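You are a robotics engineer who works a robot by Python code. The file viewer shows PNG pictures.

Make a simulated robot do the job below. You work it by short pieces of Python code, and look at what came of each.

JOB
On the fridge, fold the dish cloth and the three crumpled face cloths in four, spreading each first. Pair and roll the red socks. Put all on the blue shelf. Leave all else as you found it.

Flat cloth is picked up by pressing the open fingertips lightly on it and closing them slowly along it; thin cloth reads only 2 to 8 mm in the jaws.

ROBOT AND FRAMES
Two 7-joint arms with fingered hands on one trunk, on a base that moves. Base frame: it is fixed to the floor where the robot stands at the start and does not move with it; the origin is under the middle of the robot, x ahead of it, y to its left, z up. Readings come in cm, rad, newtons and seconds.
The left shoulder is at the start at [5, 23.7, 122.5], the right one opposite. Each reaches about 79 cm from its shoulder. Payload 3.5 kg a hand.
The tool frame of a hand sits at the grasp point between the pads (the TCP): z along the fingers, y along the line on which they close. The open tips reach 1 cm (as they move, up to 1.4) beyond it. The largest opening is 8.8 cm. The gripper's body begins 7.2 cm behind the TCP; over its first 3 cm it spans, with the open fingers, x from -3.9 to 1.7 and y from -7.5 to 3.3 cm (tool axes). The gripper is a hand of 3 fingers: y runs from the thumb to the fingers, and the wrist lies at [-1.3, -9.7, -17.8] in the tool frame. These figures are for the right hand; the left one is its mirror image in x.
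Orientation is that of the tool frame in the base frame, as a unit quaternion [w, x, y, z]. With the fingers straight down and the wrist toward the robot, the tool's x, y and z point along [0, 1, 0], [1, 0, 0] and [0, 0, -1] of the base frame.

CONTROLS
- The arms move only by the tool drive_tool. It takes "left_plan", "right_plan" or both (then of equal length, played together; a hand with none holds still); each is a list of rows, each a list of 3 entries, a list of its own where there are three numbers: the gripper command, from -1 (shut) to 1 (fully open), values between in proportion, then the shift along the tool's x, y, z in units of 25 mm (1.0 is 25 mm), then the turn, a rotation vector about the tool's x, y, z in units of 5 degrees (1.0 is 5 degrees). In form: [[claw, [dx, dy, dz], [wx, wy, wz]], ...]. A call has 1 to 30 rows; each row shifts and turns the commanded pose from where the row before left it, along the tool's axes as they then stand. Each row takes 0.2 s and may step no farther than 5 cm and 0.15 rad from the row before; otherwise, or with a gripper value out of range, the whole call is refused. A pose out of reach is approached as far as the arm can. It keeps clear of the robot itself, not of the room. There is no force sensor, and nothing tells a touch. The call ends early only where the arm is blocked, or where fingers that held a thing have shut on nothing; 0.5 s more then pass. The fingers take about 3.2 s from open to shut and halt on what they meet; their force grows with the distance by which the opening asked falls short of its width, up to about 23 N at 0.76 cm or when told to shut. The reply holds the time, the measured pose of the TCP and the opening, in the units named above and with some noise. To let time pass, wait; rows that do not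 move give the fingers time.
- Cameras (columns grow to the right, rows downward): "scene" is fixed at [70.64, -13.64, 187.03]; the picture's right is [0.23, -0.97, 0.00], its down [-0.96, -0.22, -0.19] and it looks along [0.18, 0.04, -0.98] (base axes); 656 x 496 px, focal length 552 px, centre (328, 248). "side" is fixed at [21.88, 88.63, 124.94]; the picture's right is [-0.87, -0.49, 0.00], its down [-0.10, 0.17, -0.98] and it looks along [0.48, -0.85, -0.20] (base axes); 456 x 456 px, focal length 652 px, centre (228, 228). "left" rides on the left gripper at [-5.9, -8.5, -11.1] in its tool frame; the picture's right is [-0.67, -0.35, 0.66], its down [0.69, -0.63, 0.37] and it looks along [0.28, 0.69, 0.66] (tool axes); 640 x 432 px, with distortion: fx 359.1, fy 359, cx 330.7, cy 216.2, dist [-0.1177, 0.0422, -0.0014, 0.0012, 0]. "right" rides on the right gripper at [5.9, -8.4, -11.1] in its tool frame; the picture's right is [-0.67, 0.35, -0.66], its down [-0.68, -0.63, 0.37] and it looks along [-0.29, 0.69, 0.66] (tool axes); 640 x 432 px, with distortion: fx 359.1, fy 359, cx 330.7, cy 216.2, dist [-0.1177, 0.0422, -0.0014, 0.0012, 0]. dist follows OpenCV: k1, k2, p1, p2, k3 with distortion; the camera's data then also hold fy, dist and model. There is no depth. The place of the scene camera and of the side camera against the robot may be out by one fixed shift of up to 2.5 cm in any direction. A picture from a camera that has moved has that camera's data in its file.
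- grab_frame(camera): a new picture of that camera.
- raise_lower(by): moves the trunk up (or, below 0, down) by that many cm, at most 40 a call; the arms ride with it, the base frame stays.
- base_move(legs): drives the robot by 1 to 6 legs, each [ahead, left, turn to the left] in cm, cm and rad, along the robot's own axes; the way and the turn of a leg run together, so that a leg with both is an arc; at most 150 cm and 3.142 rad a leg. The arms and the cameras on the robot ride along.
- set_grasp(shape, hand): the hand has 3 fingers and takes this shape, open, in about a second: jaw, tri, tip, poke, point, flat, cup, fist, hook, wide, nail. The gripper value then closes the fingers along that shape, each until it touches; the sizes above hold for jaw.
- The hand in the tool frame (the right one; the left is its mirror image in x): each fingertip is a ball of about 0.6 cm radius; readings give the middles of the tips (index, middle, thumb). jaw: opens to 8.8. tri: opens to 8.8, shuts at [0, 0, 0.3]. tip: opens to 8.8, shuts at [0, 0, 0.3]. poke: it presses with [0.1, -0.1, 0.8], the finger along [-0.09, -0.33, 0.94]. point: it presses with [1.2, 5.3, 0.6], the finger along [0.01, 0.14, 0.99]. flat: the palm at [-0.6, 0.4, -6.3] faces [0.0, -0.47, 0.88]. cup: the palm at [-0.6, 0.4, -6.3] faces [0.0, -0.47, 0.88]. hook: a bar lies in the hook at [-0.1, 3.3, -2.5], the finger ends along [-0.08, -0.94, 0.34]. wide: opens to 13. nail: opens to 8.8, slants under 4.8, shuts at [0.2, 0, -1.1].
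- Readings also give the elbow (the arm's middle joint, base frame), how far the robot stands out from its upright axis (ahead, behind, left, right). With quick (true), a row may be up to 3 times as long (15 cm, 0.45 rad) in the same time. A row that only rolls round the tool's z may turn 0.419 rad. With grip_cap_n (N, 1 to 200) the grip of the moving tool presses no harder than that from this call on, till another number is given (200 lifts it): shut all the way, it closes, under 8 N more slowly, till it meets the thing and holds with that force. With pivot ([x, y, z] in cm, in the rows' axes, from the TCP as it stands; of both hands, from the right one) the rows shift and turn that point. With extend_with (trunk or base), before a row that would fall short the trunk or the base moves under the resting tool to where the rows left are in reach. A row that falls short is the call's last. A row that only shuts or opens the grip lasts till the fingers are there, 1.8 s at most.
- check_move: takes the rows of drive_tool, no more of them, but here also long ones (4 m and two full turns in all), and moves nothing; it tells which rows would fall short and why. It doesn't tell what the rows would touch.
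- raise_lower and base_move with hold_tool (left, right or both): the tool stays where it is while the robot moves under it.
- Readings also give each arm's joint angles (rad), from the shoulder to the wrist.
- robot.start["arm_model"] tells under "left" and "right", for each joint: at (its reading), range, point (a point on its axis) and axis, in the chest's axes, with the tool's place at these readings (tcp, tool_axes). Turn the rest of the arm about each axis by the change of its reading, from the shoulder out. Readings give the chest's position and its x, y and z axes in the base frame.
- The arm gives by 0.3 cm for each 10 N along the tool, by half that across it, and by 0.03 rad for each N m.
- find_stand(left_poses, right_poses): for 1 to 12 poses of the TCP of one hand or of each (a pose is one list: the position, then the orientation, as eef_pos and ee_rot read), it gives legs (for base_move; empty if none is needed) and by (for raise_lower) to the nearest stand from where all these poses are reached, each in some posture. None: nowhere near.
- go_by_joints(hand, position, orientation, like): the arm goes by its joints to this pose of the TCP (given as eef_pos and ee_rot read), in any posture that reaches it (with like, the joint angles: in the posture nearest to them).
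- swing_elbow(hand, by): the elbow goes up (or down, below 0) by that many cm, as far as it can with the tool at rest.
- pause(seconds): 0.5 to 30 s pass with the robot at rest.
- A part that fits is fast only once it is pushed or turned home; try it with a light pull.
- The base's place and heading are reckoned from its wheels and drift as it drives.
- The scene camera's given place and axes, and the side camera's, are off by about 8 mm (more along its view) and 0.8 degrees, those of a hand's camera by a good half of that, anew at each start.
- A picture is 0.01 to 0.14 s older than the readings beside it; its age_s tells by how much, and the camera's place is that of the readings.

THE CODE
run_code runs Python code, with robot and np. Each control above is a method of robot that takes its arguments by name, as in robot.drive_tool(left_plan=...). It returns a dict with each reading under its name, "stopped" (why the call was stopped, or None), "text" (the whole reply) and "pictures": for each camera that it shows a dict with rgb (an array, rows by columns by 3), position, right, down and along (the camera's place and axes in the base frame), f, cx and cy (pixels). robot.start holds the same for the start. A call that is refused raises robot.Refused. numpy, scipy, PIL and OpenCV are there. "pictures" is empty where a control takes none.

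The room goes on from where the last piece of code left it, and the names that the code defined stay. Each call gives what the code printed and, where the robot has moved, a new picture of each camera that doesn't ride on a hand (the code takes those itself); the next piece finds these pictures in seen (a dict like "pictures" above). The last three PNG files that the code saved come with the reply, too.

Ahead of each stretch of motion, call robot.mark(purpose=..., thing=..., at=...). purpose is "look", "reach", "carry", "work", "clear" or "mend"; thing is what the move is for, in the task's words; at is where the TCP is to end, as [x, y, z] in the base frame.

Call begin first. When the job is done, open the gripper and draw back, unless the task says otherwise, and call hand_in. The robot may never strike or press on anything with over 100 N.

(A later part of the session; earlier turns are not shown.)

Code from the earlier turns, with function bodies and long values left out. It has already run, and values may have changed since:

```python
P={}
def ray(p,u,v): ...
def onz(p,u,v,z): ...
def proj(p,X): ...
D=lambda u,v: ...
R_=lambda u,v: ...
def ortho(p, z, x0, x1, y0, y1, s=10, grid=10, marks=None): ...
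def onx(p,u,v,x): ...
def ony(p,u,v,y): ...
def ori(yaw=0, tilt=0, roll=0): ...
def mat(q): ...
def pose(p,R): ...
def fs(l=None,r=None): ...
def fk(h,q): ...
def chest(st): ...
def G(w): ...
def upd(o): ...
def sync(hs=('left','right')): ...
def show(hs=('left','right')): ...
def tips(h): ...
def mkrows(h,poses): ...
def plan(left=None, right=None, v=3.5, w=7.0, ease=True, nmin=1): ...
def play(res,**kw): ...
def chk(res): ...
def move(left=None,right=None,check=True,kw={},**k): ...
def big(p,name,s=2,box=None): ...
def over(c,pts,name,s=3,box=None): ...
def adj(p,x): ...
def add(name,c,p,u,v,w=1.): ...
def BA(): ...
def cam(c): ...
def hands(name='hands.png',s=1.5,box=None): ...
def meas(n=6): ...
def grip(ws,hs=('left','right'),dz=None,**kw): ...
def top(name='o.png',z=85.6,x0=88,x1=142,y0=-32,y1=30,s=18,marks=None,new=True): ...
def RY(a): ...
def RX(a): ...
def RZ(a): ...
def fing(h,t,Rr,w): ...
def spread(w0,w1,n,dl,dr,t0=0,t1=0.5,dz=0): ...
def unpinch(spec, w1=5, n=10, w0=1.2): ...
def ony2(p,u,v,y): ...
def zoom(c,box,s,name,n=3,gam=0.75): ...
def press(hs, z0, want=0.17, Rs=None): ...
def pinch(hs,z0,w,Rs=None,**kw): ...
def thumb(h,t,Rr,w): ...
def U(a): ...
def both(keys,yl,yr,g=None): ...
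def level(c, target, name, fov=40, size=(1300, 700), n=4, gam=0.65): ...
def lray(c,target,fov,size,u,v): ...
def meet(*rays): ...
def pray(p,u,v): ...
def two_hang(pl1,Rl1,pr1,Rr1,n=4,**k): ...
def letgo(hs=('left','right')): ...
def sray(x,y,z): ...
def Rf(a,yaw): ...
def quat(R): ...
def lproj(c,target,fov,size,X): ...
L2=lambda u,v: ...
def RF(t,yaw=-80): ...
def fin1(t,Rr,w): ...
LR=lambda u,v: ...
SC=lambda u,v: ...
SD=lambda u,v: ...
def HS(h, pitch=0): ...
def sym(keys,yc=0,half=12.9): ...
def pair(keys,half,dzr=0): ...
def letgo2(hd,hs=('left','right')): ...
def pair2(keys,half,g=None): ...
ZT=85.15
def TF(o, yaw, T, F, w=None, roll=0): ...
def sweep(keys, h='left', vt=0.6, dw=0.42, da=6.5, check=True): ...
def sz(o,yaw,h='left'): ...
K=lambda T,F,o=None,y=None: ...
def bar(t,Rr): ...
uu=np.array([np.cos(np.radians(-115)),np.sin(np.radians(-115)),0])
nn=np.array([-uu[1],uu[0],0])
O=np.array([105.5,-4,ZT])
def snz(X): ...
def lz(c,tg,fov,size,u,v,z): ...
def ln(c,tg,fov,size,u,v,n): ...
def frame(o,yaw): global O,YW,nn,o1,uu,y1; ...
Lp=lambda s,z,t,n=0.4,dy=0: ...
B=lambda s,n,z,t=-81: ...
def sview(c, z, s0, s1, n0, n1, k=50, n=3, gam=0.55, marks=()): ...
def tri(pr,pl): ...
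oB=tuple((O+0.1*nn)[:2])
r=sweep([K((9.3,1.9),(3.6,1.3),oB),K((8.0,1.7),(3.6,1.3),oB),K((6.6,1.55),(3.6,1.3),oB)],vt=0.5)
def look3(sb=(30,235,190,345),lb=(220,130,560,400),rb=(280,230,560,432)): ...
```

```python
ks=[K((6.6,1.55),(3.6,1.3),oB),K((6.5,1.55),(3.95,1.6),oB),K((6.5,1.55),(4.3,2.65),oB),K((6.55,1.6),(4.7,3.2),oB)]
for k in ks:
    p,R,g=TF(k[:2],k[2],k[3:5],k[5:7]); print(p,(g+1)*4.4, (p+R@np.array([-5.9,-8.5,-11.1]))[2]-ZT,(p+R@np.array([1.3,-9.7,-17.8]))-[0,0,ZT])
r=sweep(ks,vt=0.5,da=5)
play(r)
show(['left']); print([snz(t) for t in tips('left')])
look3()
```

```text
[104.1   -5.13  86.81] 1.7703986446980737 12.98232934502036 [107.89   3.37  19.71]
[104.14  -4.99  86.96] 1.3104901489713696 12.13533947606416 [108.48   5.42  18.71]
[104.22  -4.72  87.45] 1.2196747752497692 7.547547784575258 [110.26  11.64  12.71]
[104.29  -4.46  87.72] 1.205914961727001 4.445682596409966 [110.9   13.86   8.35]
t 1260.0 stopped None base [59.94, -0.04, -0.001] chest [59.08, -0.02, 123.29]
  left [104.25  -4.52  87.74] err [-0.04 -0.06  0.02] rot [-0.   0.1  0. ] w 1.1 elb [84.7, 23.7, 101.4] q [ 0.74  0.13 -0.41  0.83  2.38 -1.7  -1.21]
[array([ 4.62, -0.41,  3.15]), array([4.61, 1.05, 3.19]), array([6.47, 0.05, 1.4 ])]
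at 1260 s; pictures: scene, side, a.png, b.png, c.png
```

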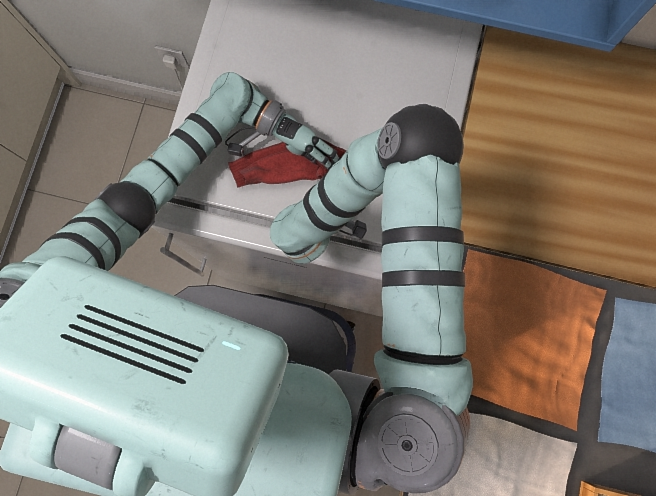

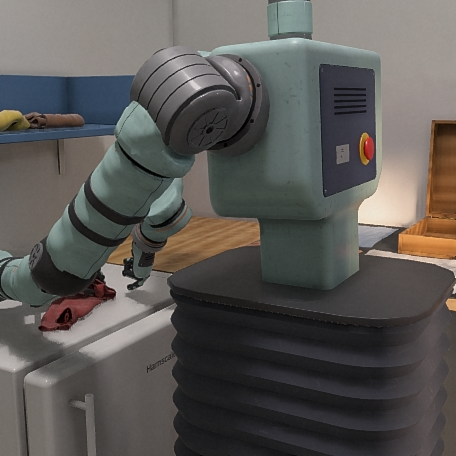

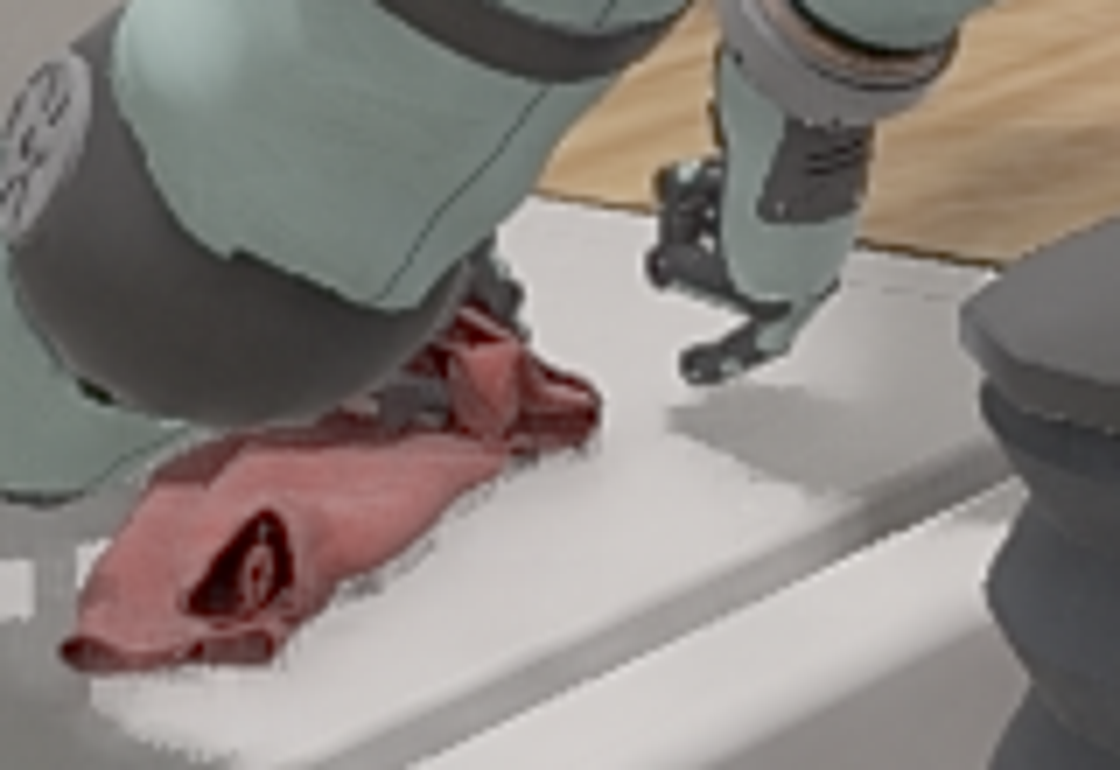

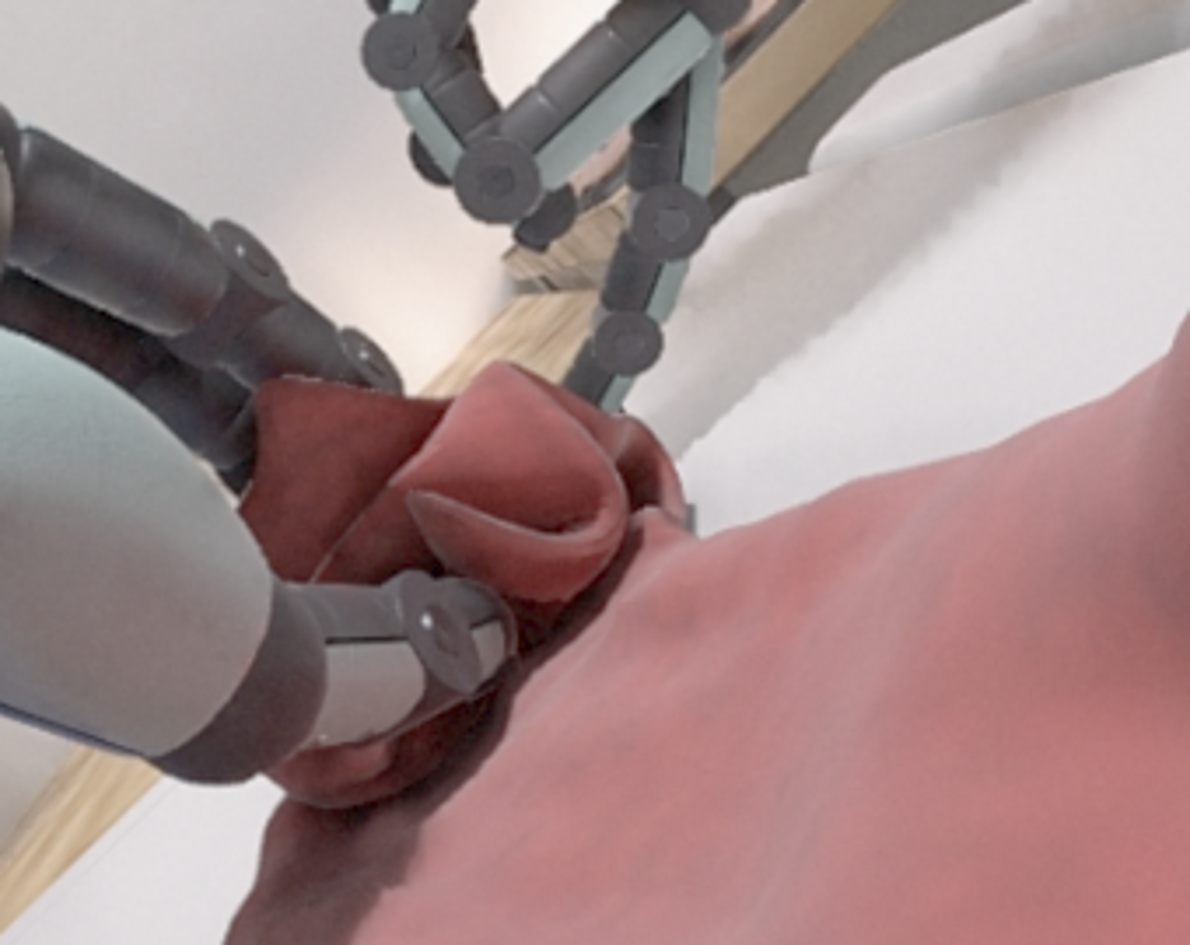

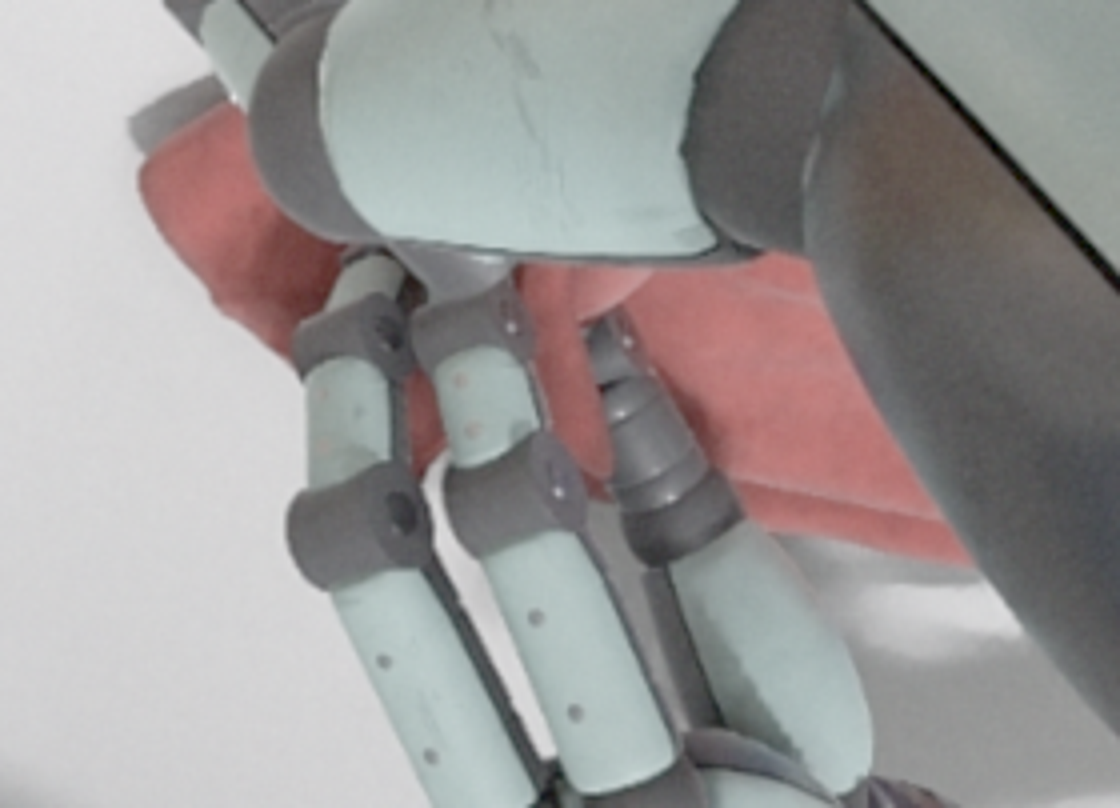

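```python
ks=[K((6.55,1.6),(4.7,3.2),oB),K((7.0,1.65),(4.7,3.8),oB),K((8.0,1.9),(5.6,4.2),oB),K((9.2,2.1),(6.5,4.1),oB),K((10.6,2.4),(6.9,3.2),oB),K((11.8,2.9),(6.9,2.4),oB)]
for k in ks:
    p,R,g=TF(k[:2],k[2],k[3:5],k[5:7]); print(p,(g+1)*4.4, (p+R@np.array([-5.9,-8.5,-11.1]))[2]-ZT,(p+R@np.array([1.3,-9.7,-17.8]))-[0,0,ZT])
r=sweep(ks,vt=0.6,da=5.5)
play(r)
show(['left']); print([snz(t) for t in tips('left')])
look3()
```

```text
[104.29  -4.46  87.72] 1.205914961727001 4.445682596409966 [110.9   13.86   8.35]
[104.35  -4.24  88.04] 1.9084122982862333 4.4458193138093804 [111.    14.2    8.22]
[104.62  -3.33  88.36] 2.0841540277189328 4.636180128035079 [111.27  15.16   8.36]
[104.9   -2.34  88.43] 2.120059523282288 6.458141206952703 [111.33  15.37  10.87]
[105.12  -1.56  88.18] 2.5454986461495395 11.593108564407828 [110.21  11.46  17.77]
[105.27  -1.06  88.03] 3.685444142409901 14.529835695204412 [108.86   6.74  21.3 ]
t 1263.3 stopped None base [59.94, -0.04, -0.001] chest [59.08, -0.04, 123.29]
  left [105.3   -1.08  88.14] err [ 0.03 -0.02  0.11] rot [-0.1  0.2  0.2] w 3.62 elb [88.4, 27.2, 105.8] q [ 0.91  0.32 -0.79  1.29  1.78 -1.61 -0.53]
[array([ 7.02, -0.42,  2.44]), array([6.88, 1.07, 2.48]), array([11.79,  0.12,  2.9 ])]
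at 1263 s; pictures: scene, side, a.png, b.png, c.png
```

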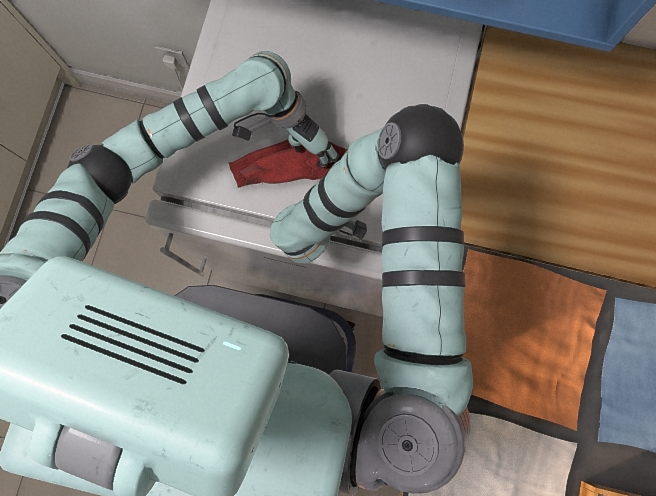

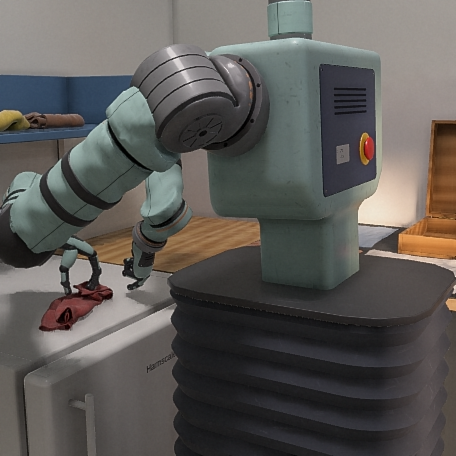

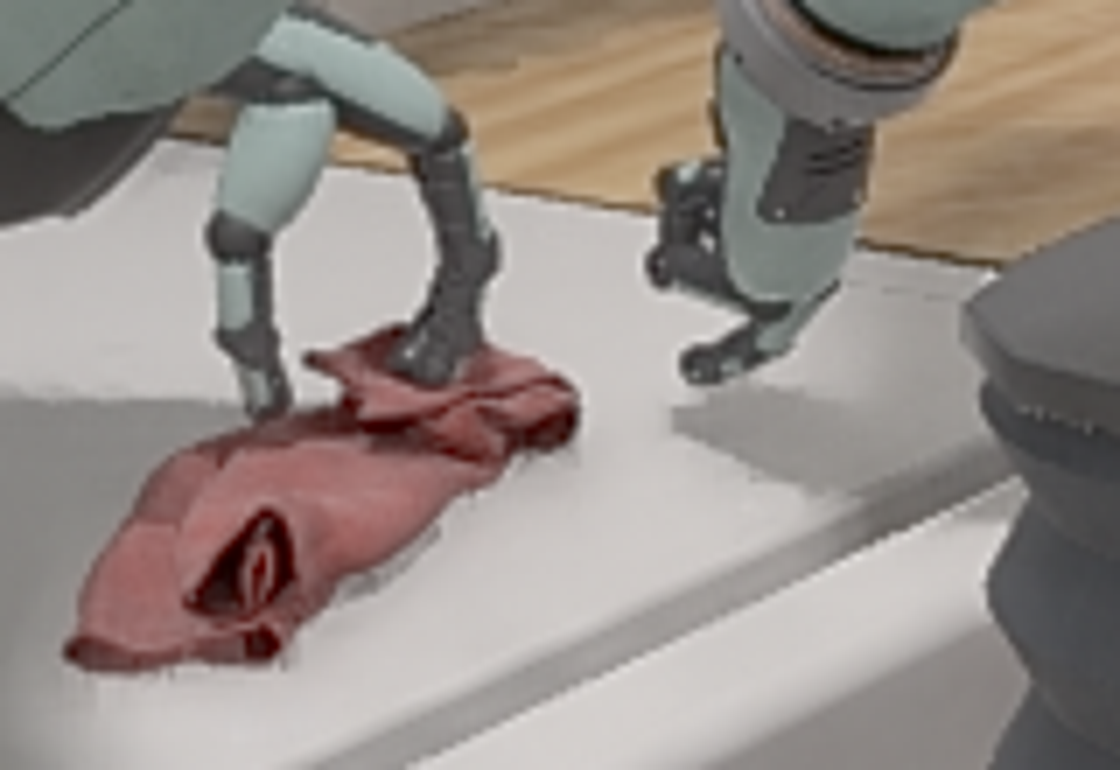

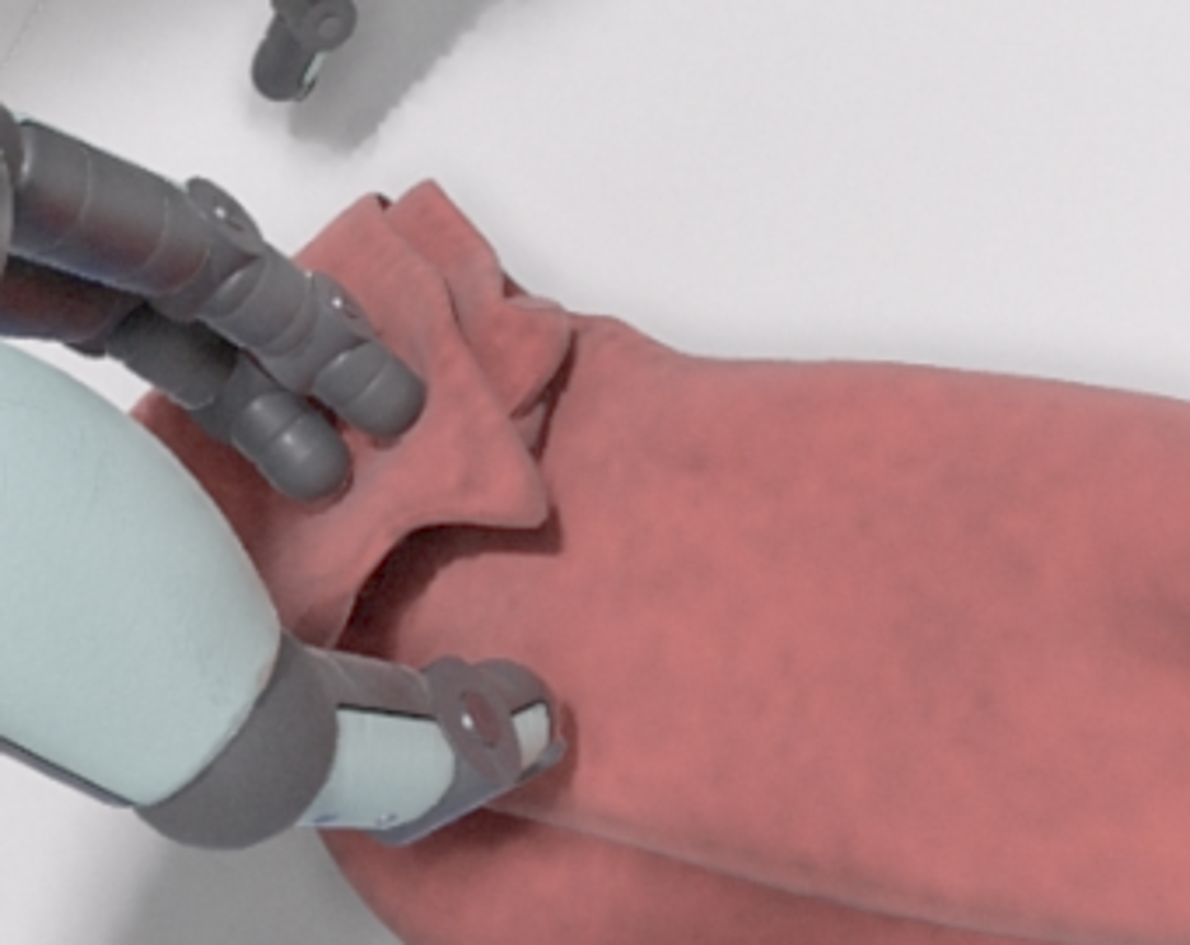

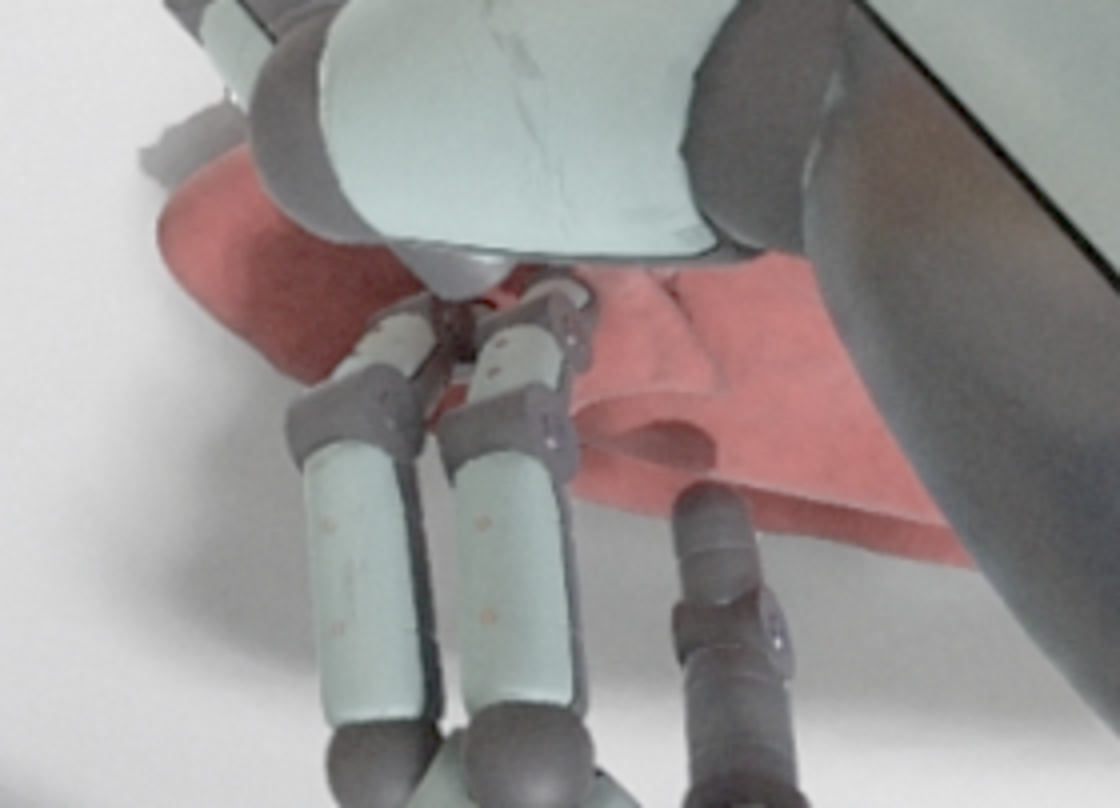

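```python
a=sview('left',2.3,-1,16,-7,6,k=60,marks=[(6.9,-0.4),(6.9,1.07),(11.8,0.1)]); a.save('a.png')
b=sview('scene',1.5,-2,26,-15,7,k=40,n=6); b.save('b.png')
c=sview('right',1.5,-1,16,-7,6,k=60); c.save('c.png')
```

```text
at 1263 s; pictures: a.png, b.png, c.png
```

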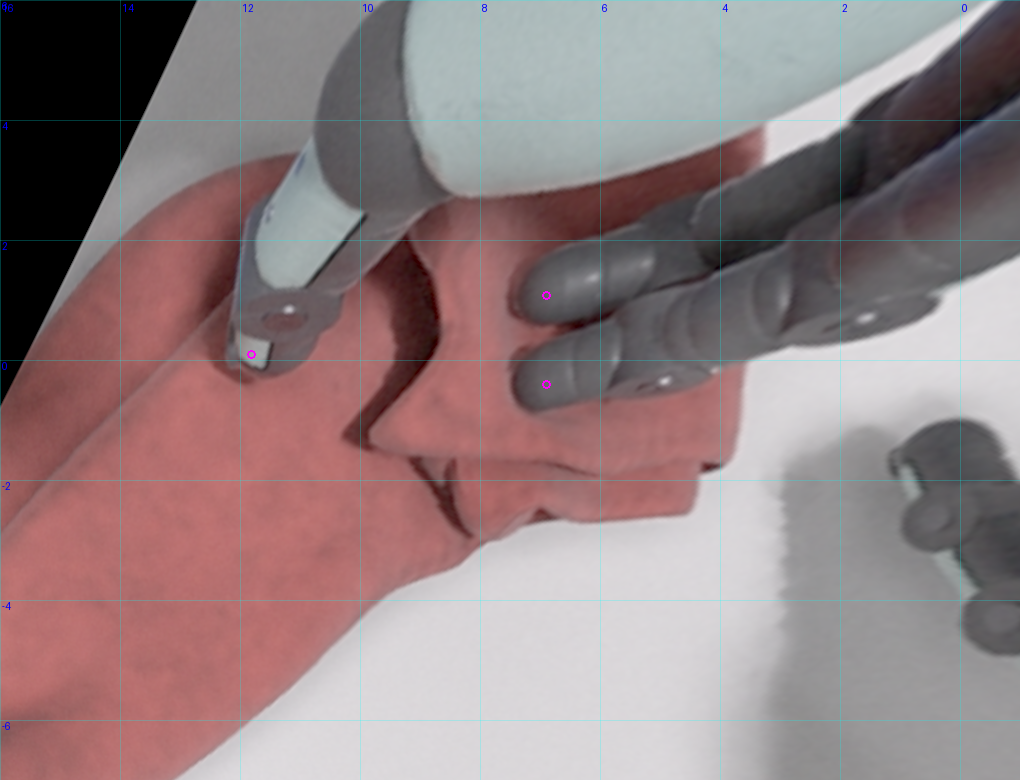

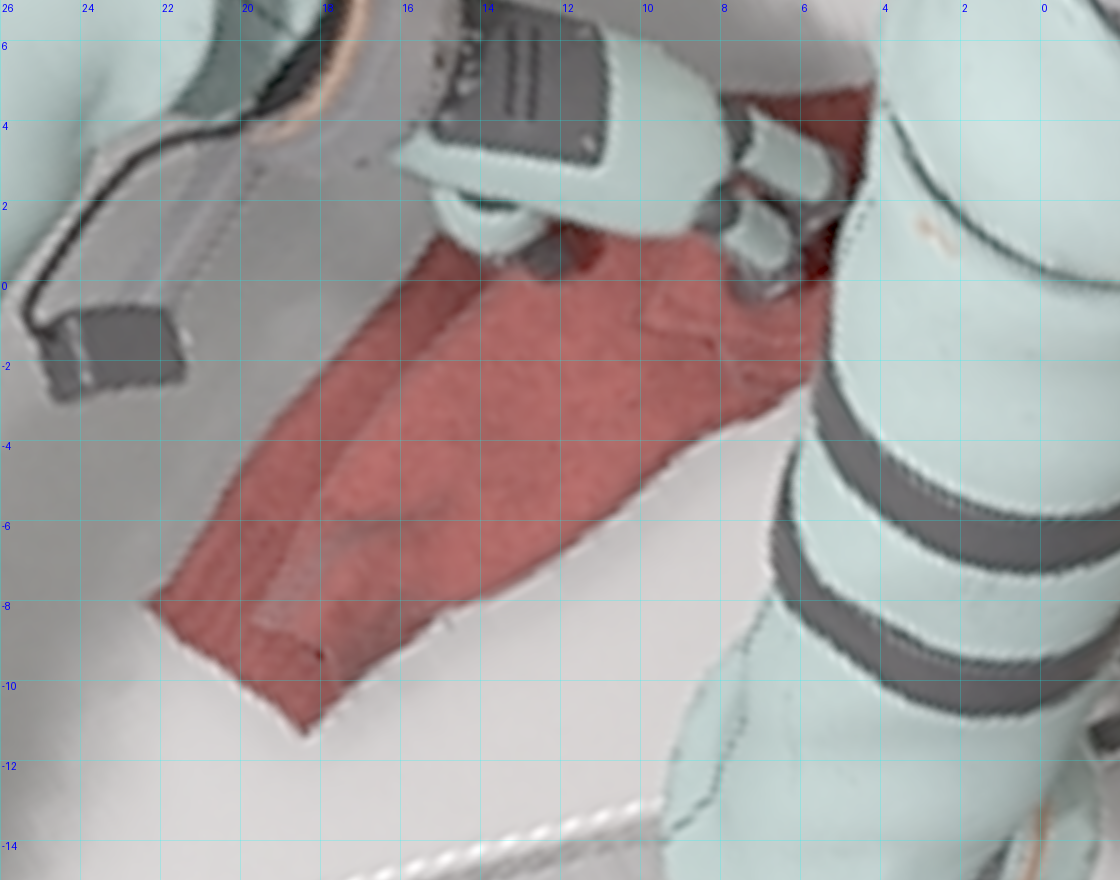

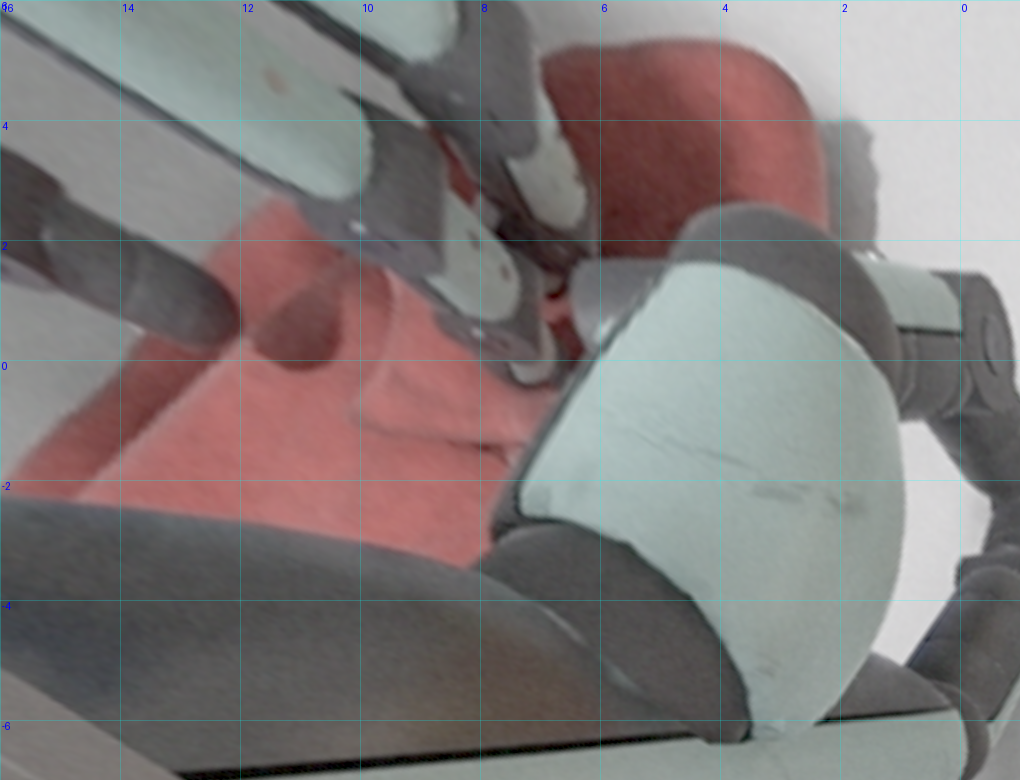

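```python
c0=tuple((O-9*uu+0.1*nn)[:2]); c1=tuple((O-9*uu+0.4*nn)[:2])
robot.mark(purpose='work',thing='red socks',at=list(O-uu*5.5+nn*1.7+[0,0,1.3]))
ks=[K((2.8,2.9),(-2.1,2.4),c0,-106),K((1.2,3.4),(-2.1,2.4),c0,-106),K((0.15,3.0),(-2.2,2.4),c0,-106),K((0,1.6),(-2.3,2.5),c0,-106),
    K((0,1.15),(-3.4,3.6),c1,-103),K((0,1.1),(-6.6,3.4),c1,-91),K((0,1.1),(-7.9,2.0),c1,-85),K((0,1.1),(-7.7,0.75),c1,-85)]
r=sweep(ks,vt=0.7,da=6)
play(r)
show(['left']); print([snz(t) for t in tips('left')])
look3(lb=(170,80,560,400))
```

```text
t 1269.4 stopped None base [59.94, -0.04, -0.001] chest [59.08, -0.06, 123.29]
  left [105.76  -5.3   86.38] err [-0.04  0.    0.07] rot [-0.1  0.3  0. ] w 6.32 elb [87.0, 25.6, 103.8] q [ 0.85  0.25 -0.81  1.32  1.47 -1.36 -0.24]
[array([1.92, 2.6 , 0.86]), array([2.36, 4.03, 0.84]), array([8.89, 0.37, 1.02])]
at 1270 s; pictures: scene, side, a.png, b.png, c.png
```

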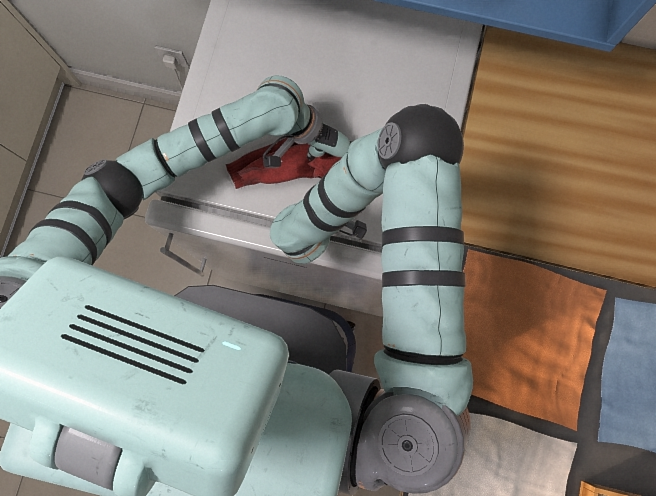

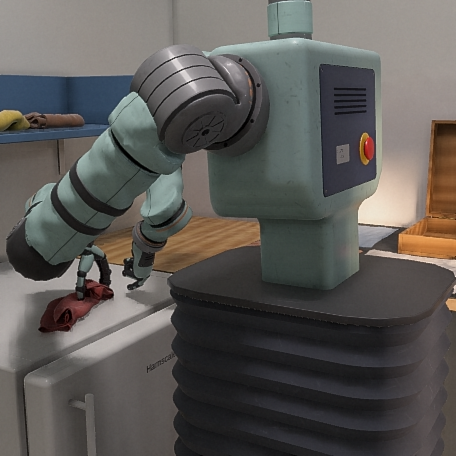

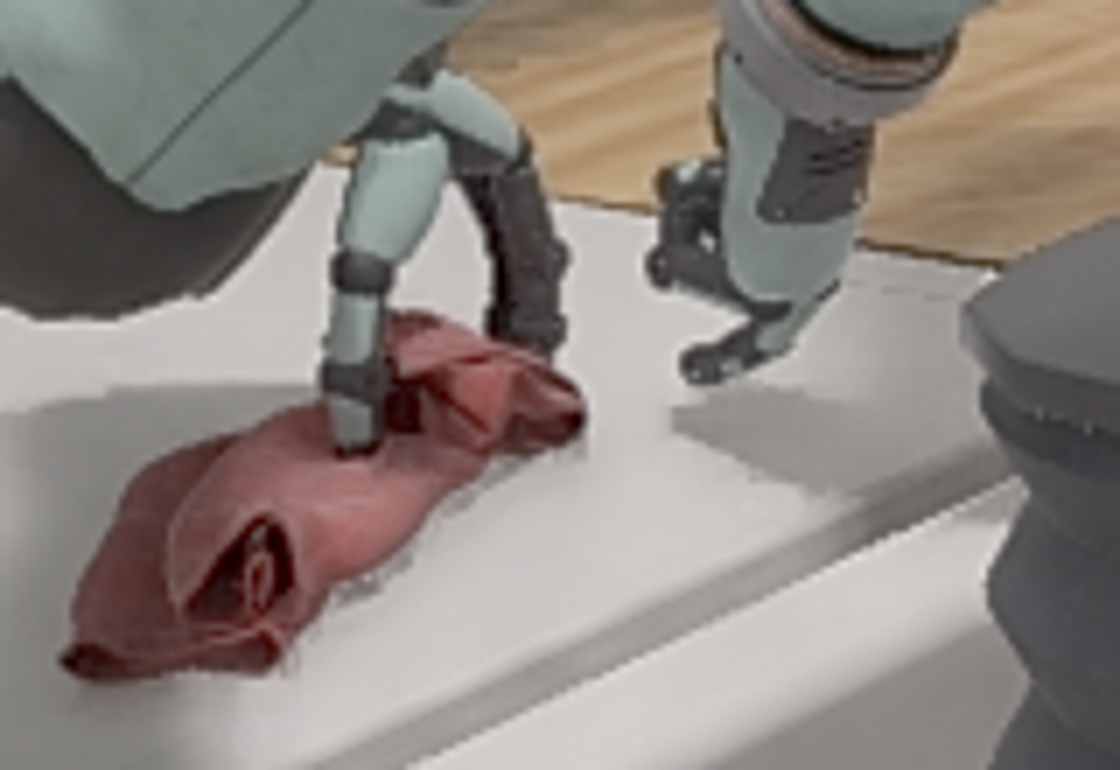

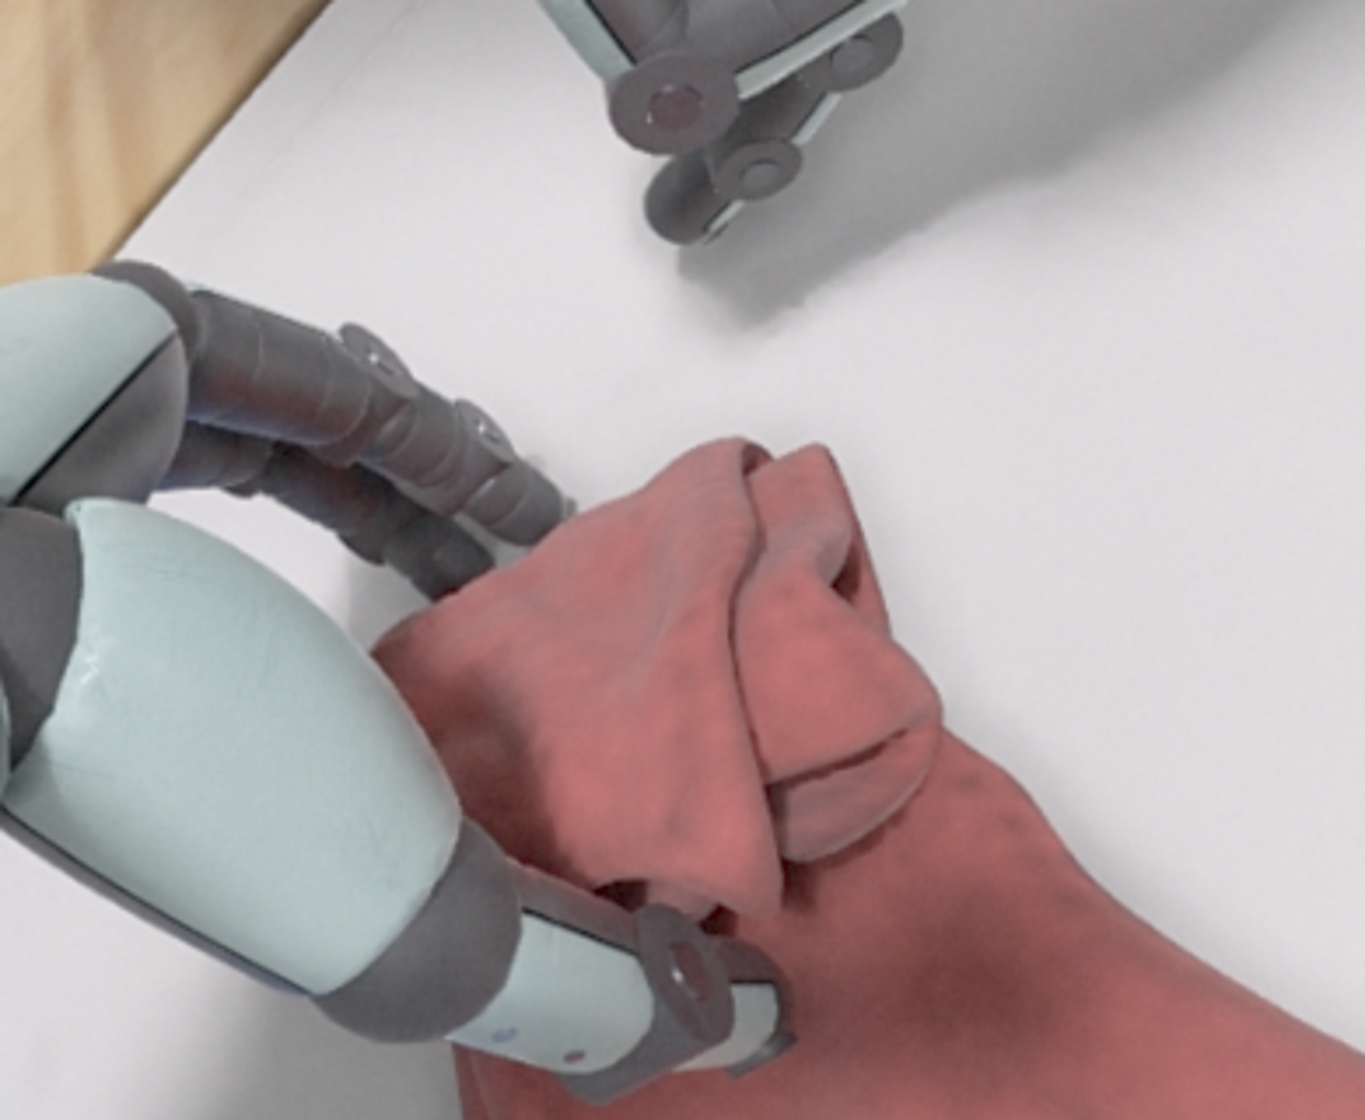

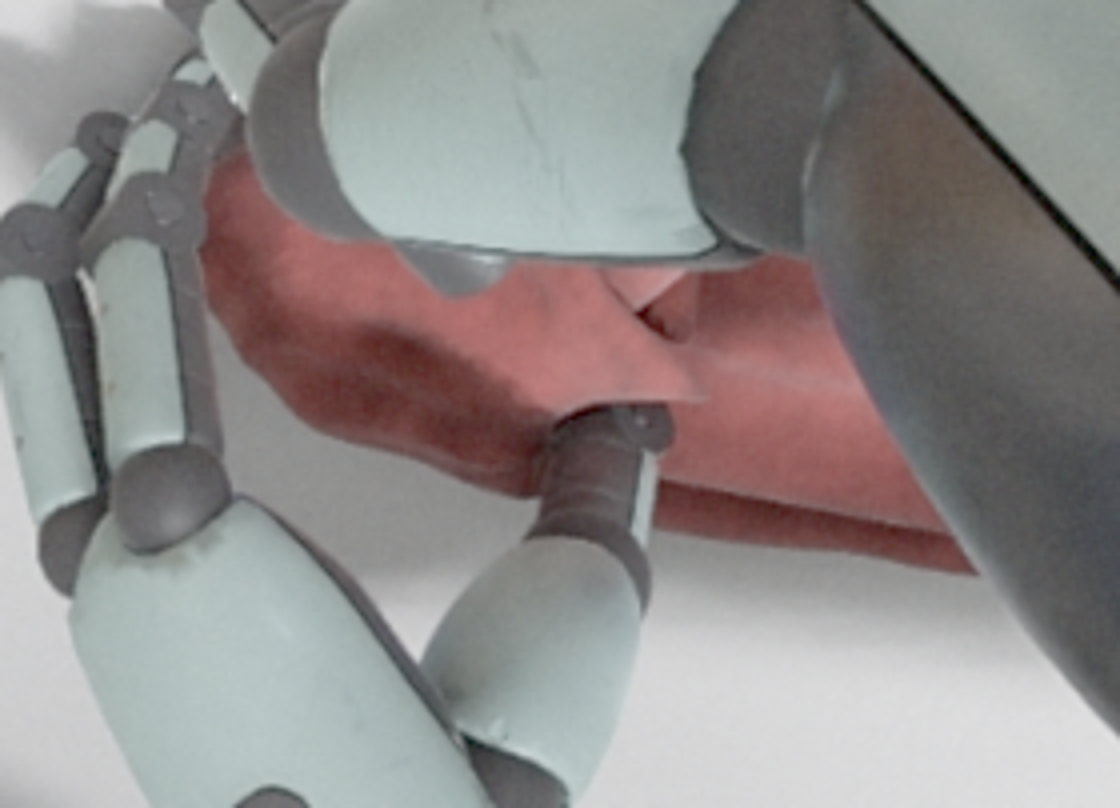

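```python
ks=[K((0,1.1),(-7.7,0.75),c1,-85),K((0,1.05),(-6.3,0.72),c1,-85),K((0,1.05),(-5.4,1.3),c1,-85),K((0,1.05),(-4.5,2.5),c1,-85)]
r=sweep(ks,vt=0.55,da=5)
play(r)
show(['left']); print([snz(t) for t in tips('left')])
look3(lb=(170,80,560,400))
```

```text
t 1272.5 stopped None base [59.94, -0.04, -0.001] chest [59.05, -0.01, 123.29]
  left [105.61  -3.71  87.24] err [-0.04 -0.09  0.09] rot [ 0.1 -0.   0. ] w 1.72 elb [82.6, 29.1, 100.2] q [ 0.64  0.3  -0.63  1.4   1.67 -1.17 -0.64]
[array([5.66, 1.13, 2.18]), array([6.02, 2.46, 2.26]), array([8.17, 0.69, 1.37])]
at 1273 s; pictures: scene, side, a.png, b.png, c.png
```

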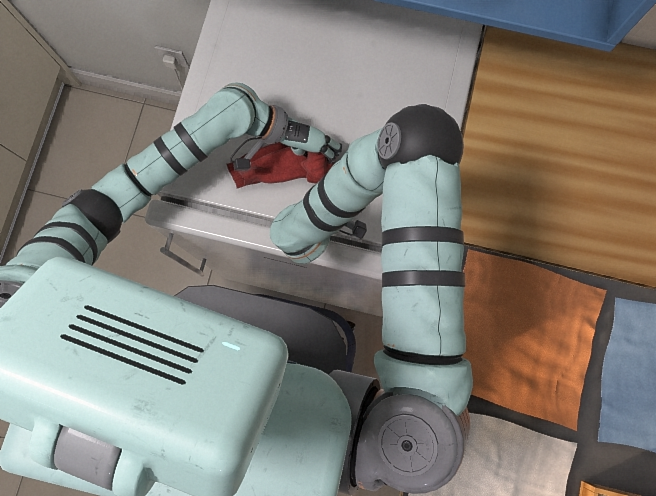

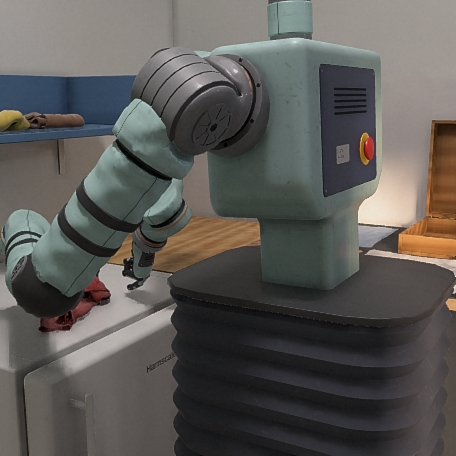

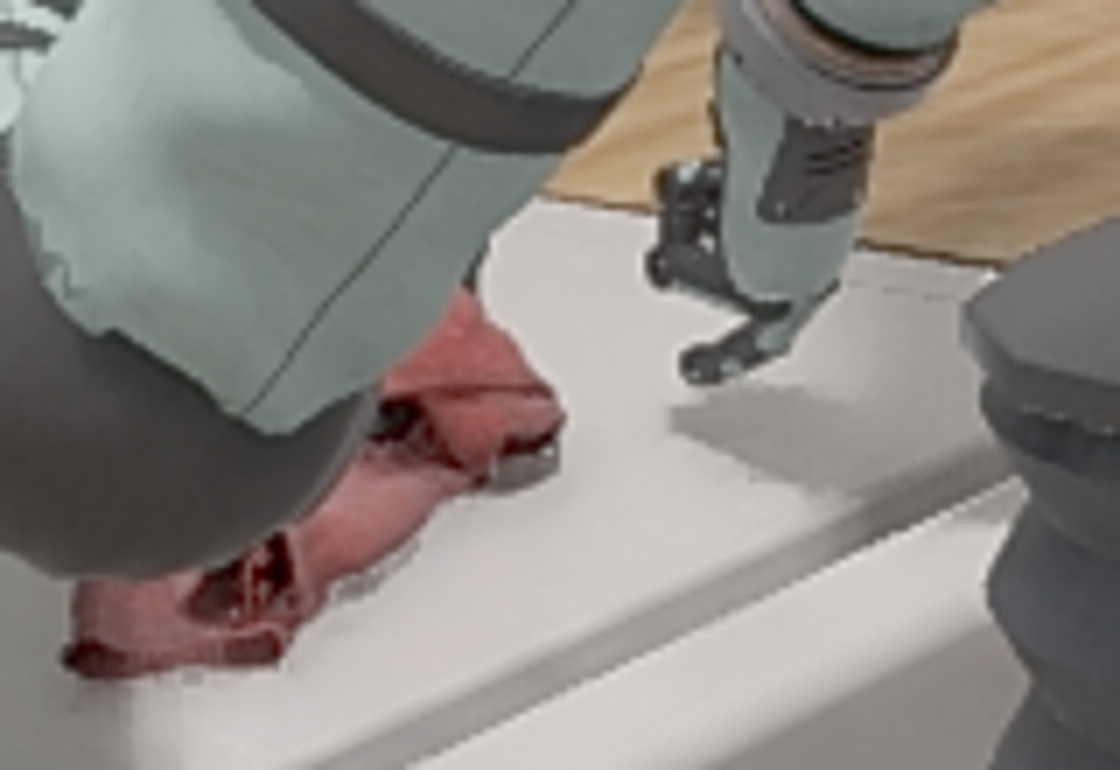

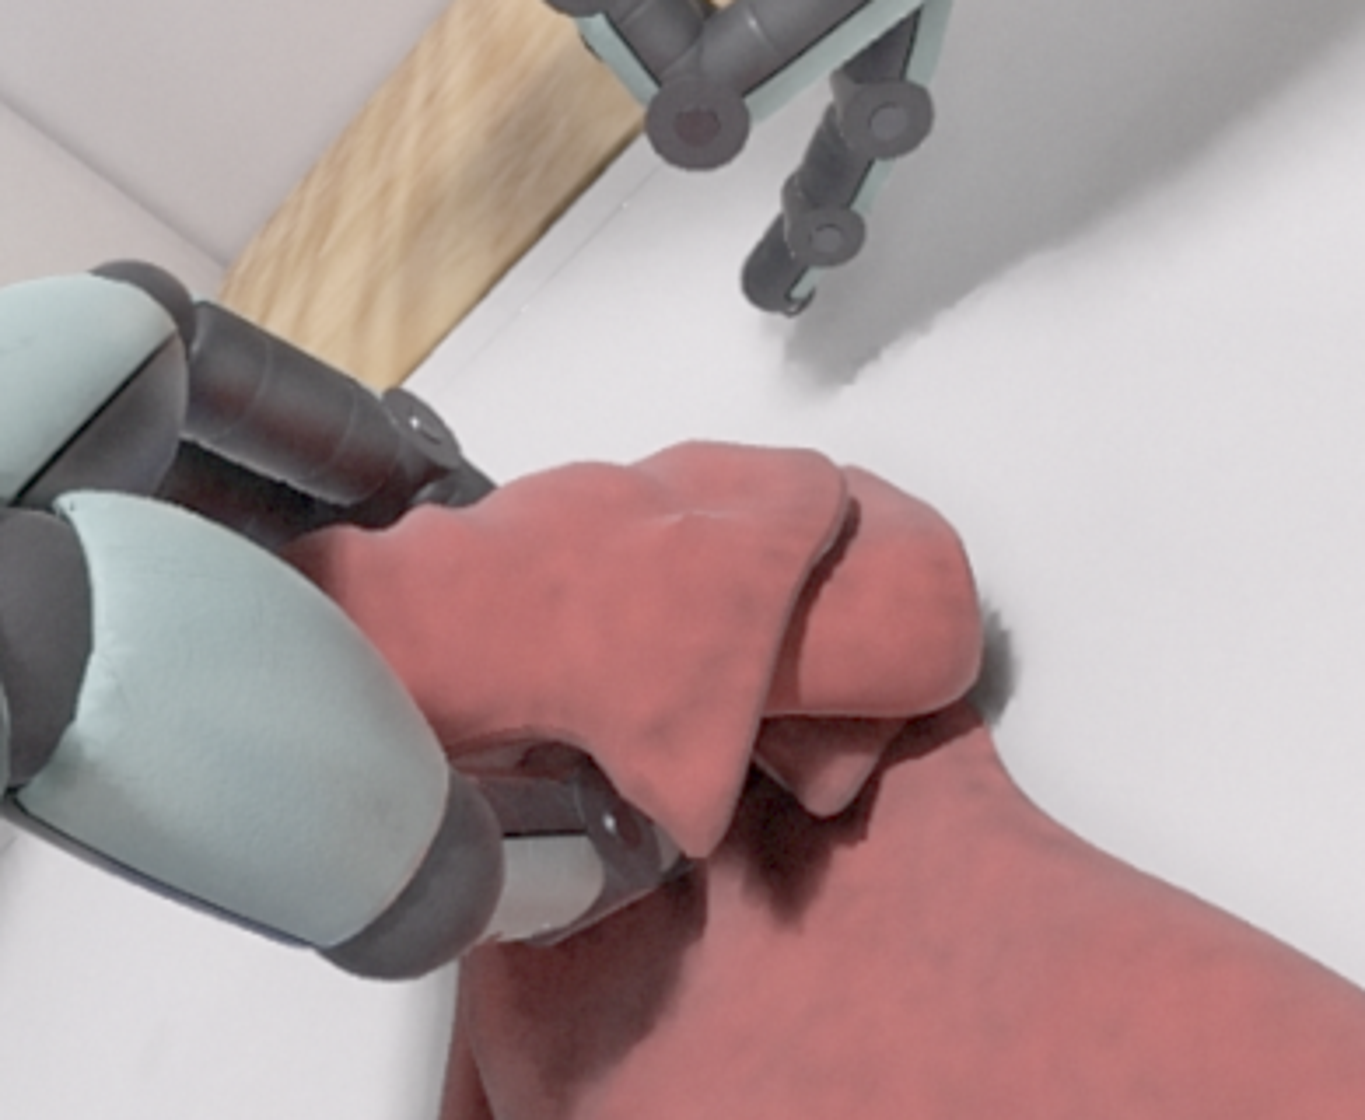

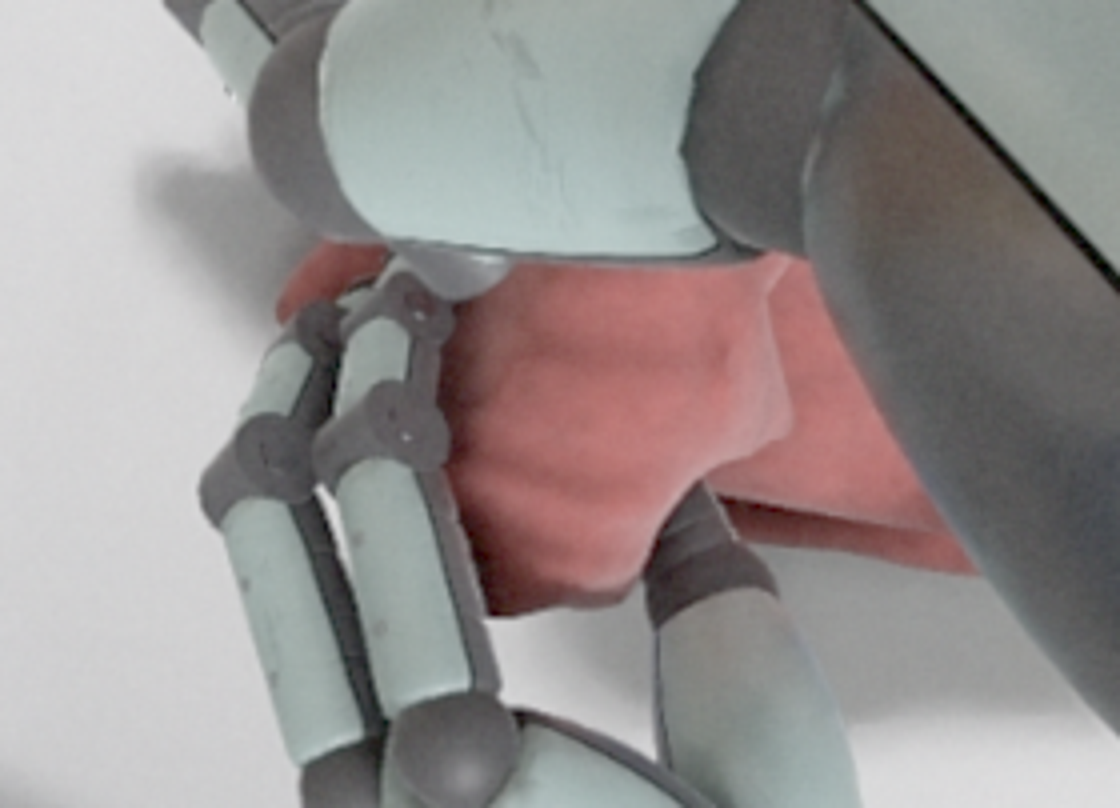

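```python
b=sview('scene',2.5,-2,24,-12,9,k=42,n=8); b.save('b.png')
level('left',O-uu*7+nn*0+[0,0,2],'a.png',fov=60,size=(1200,800))
level('right',O-uu*7+nn*1+[0,0,2],'c.png',fov=40,size=(1200,800))
print(snz(P['left']['position']),snz(P['right']['position']))
```

```text
[15.66 -8.78  9.86] [ -6.23 -10.28  16.89]
at 1273 s; pictures: b.png, a.png, c.png
```

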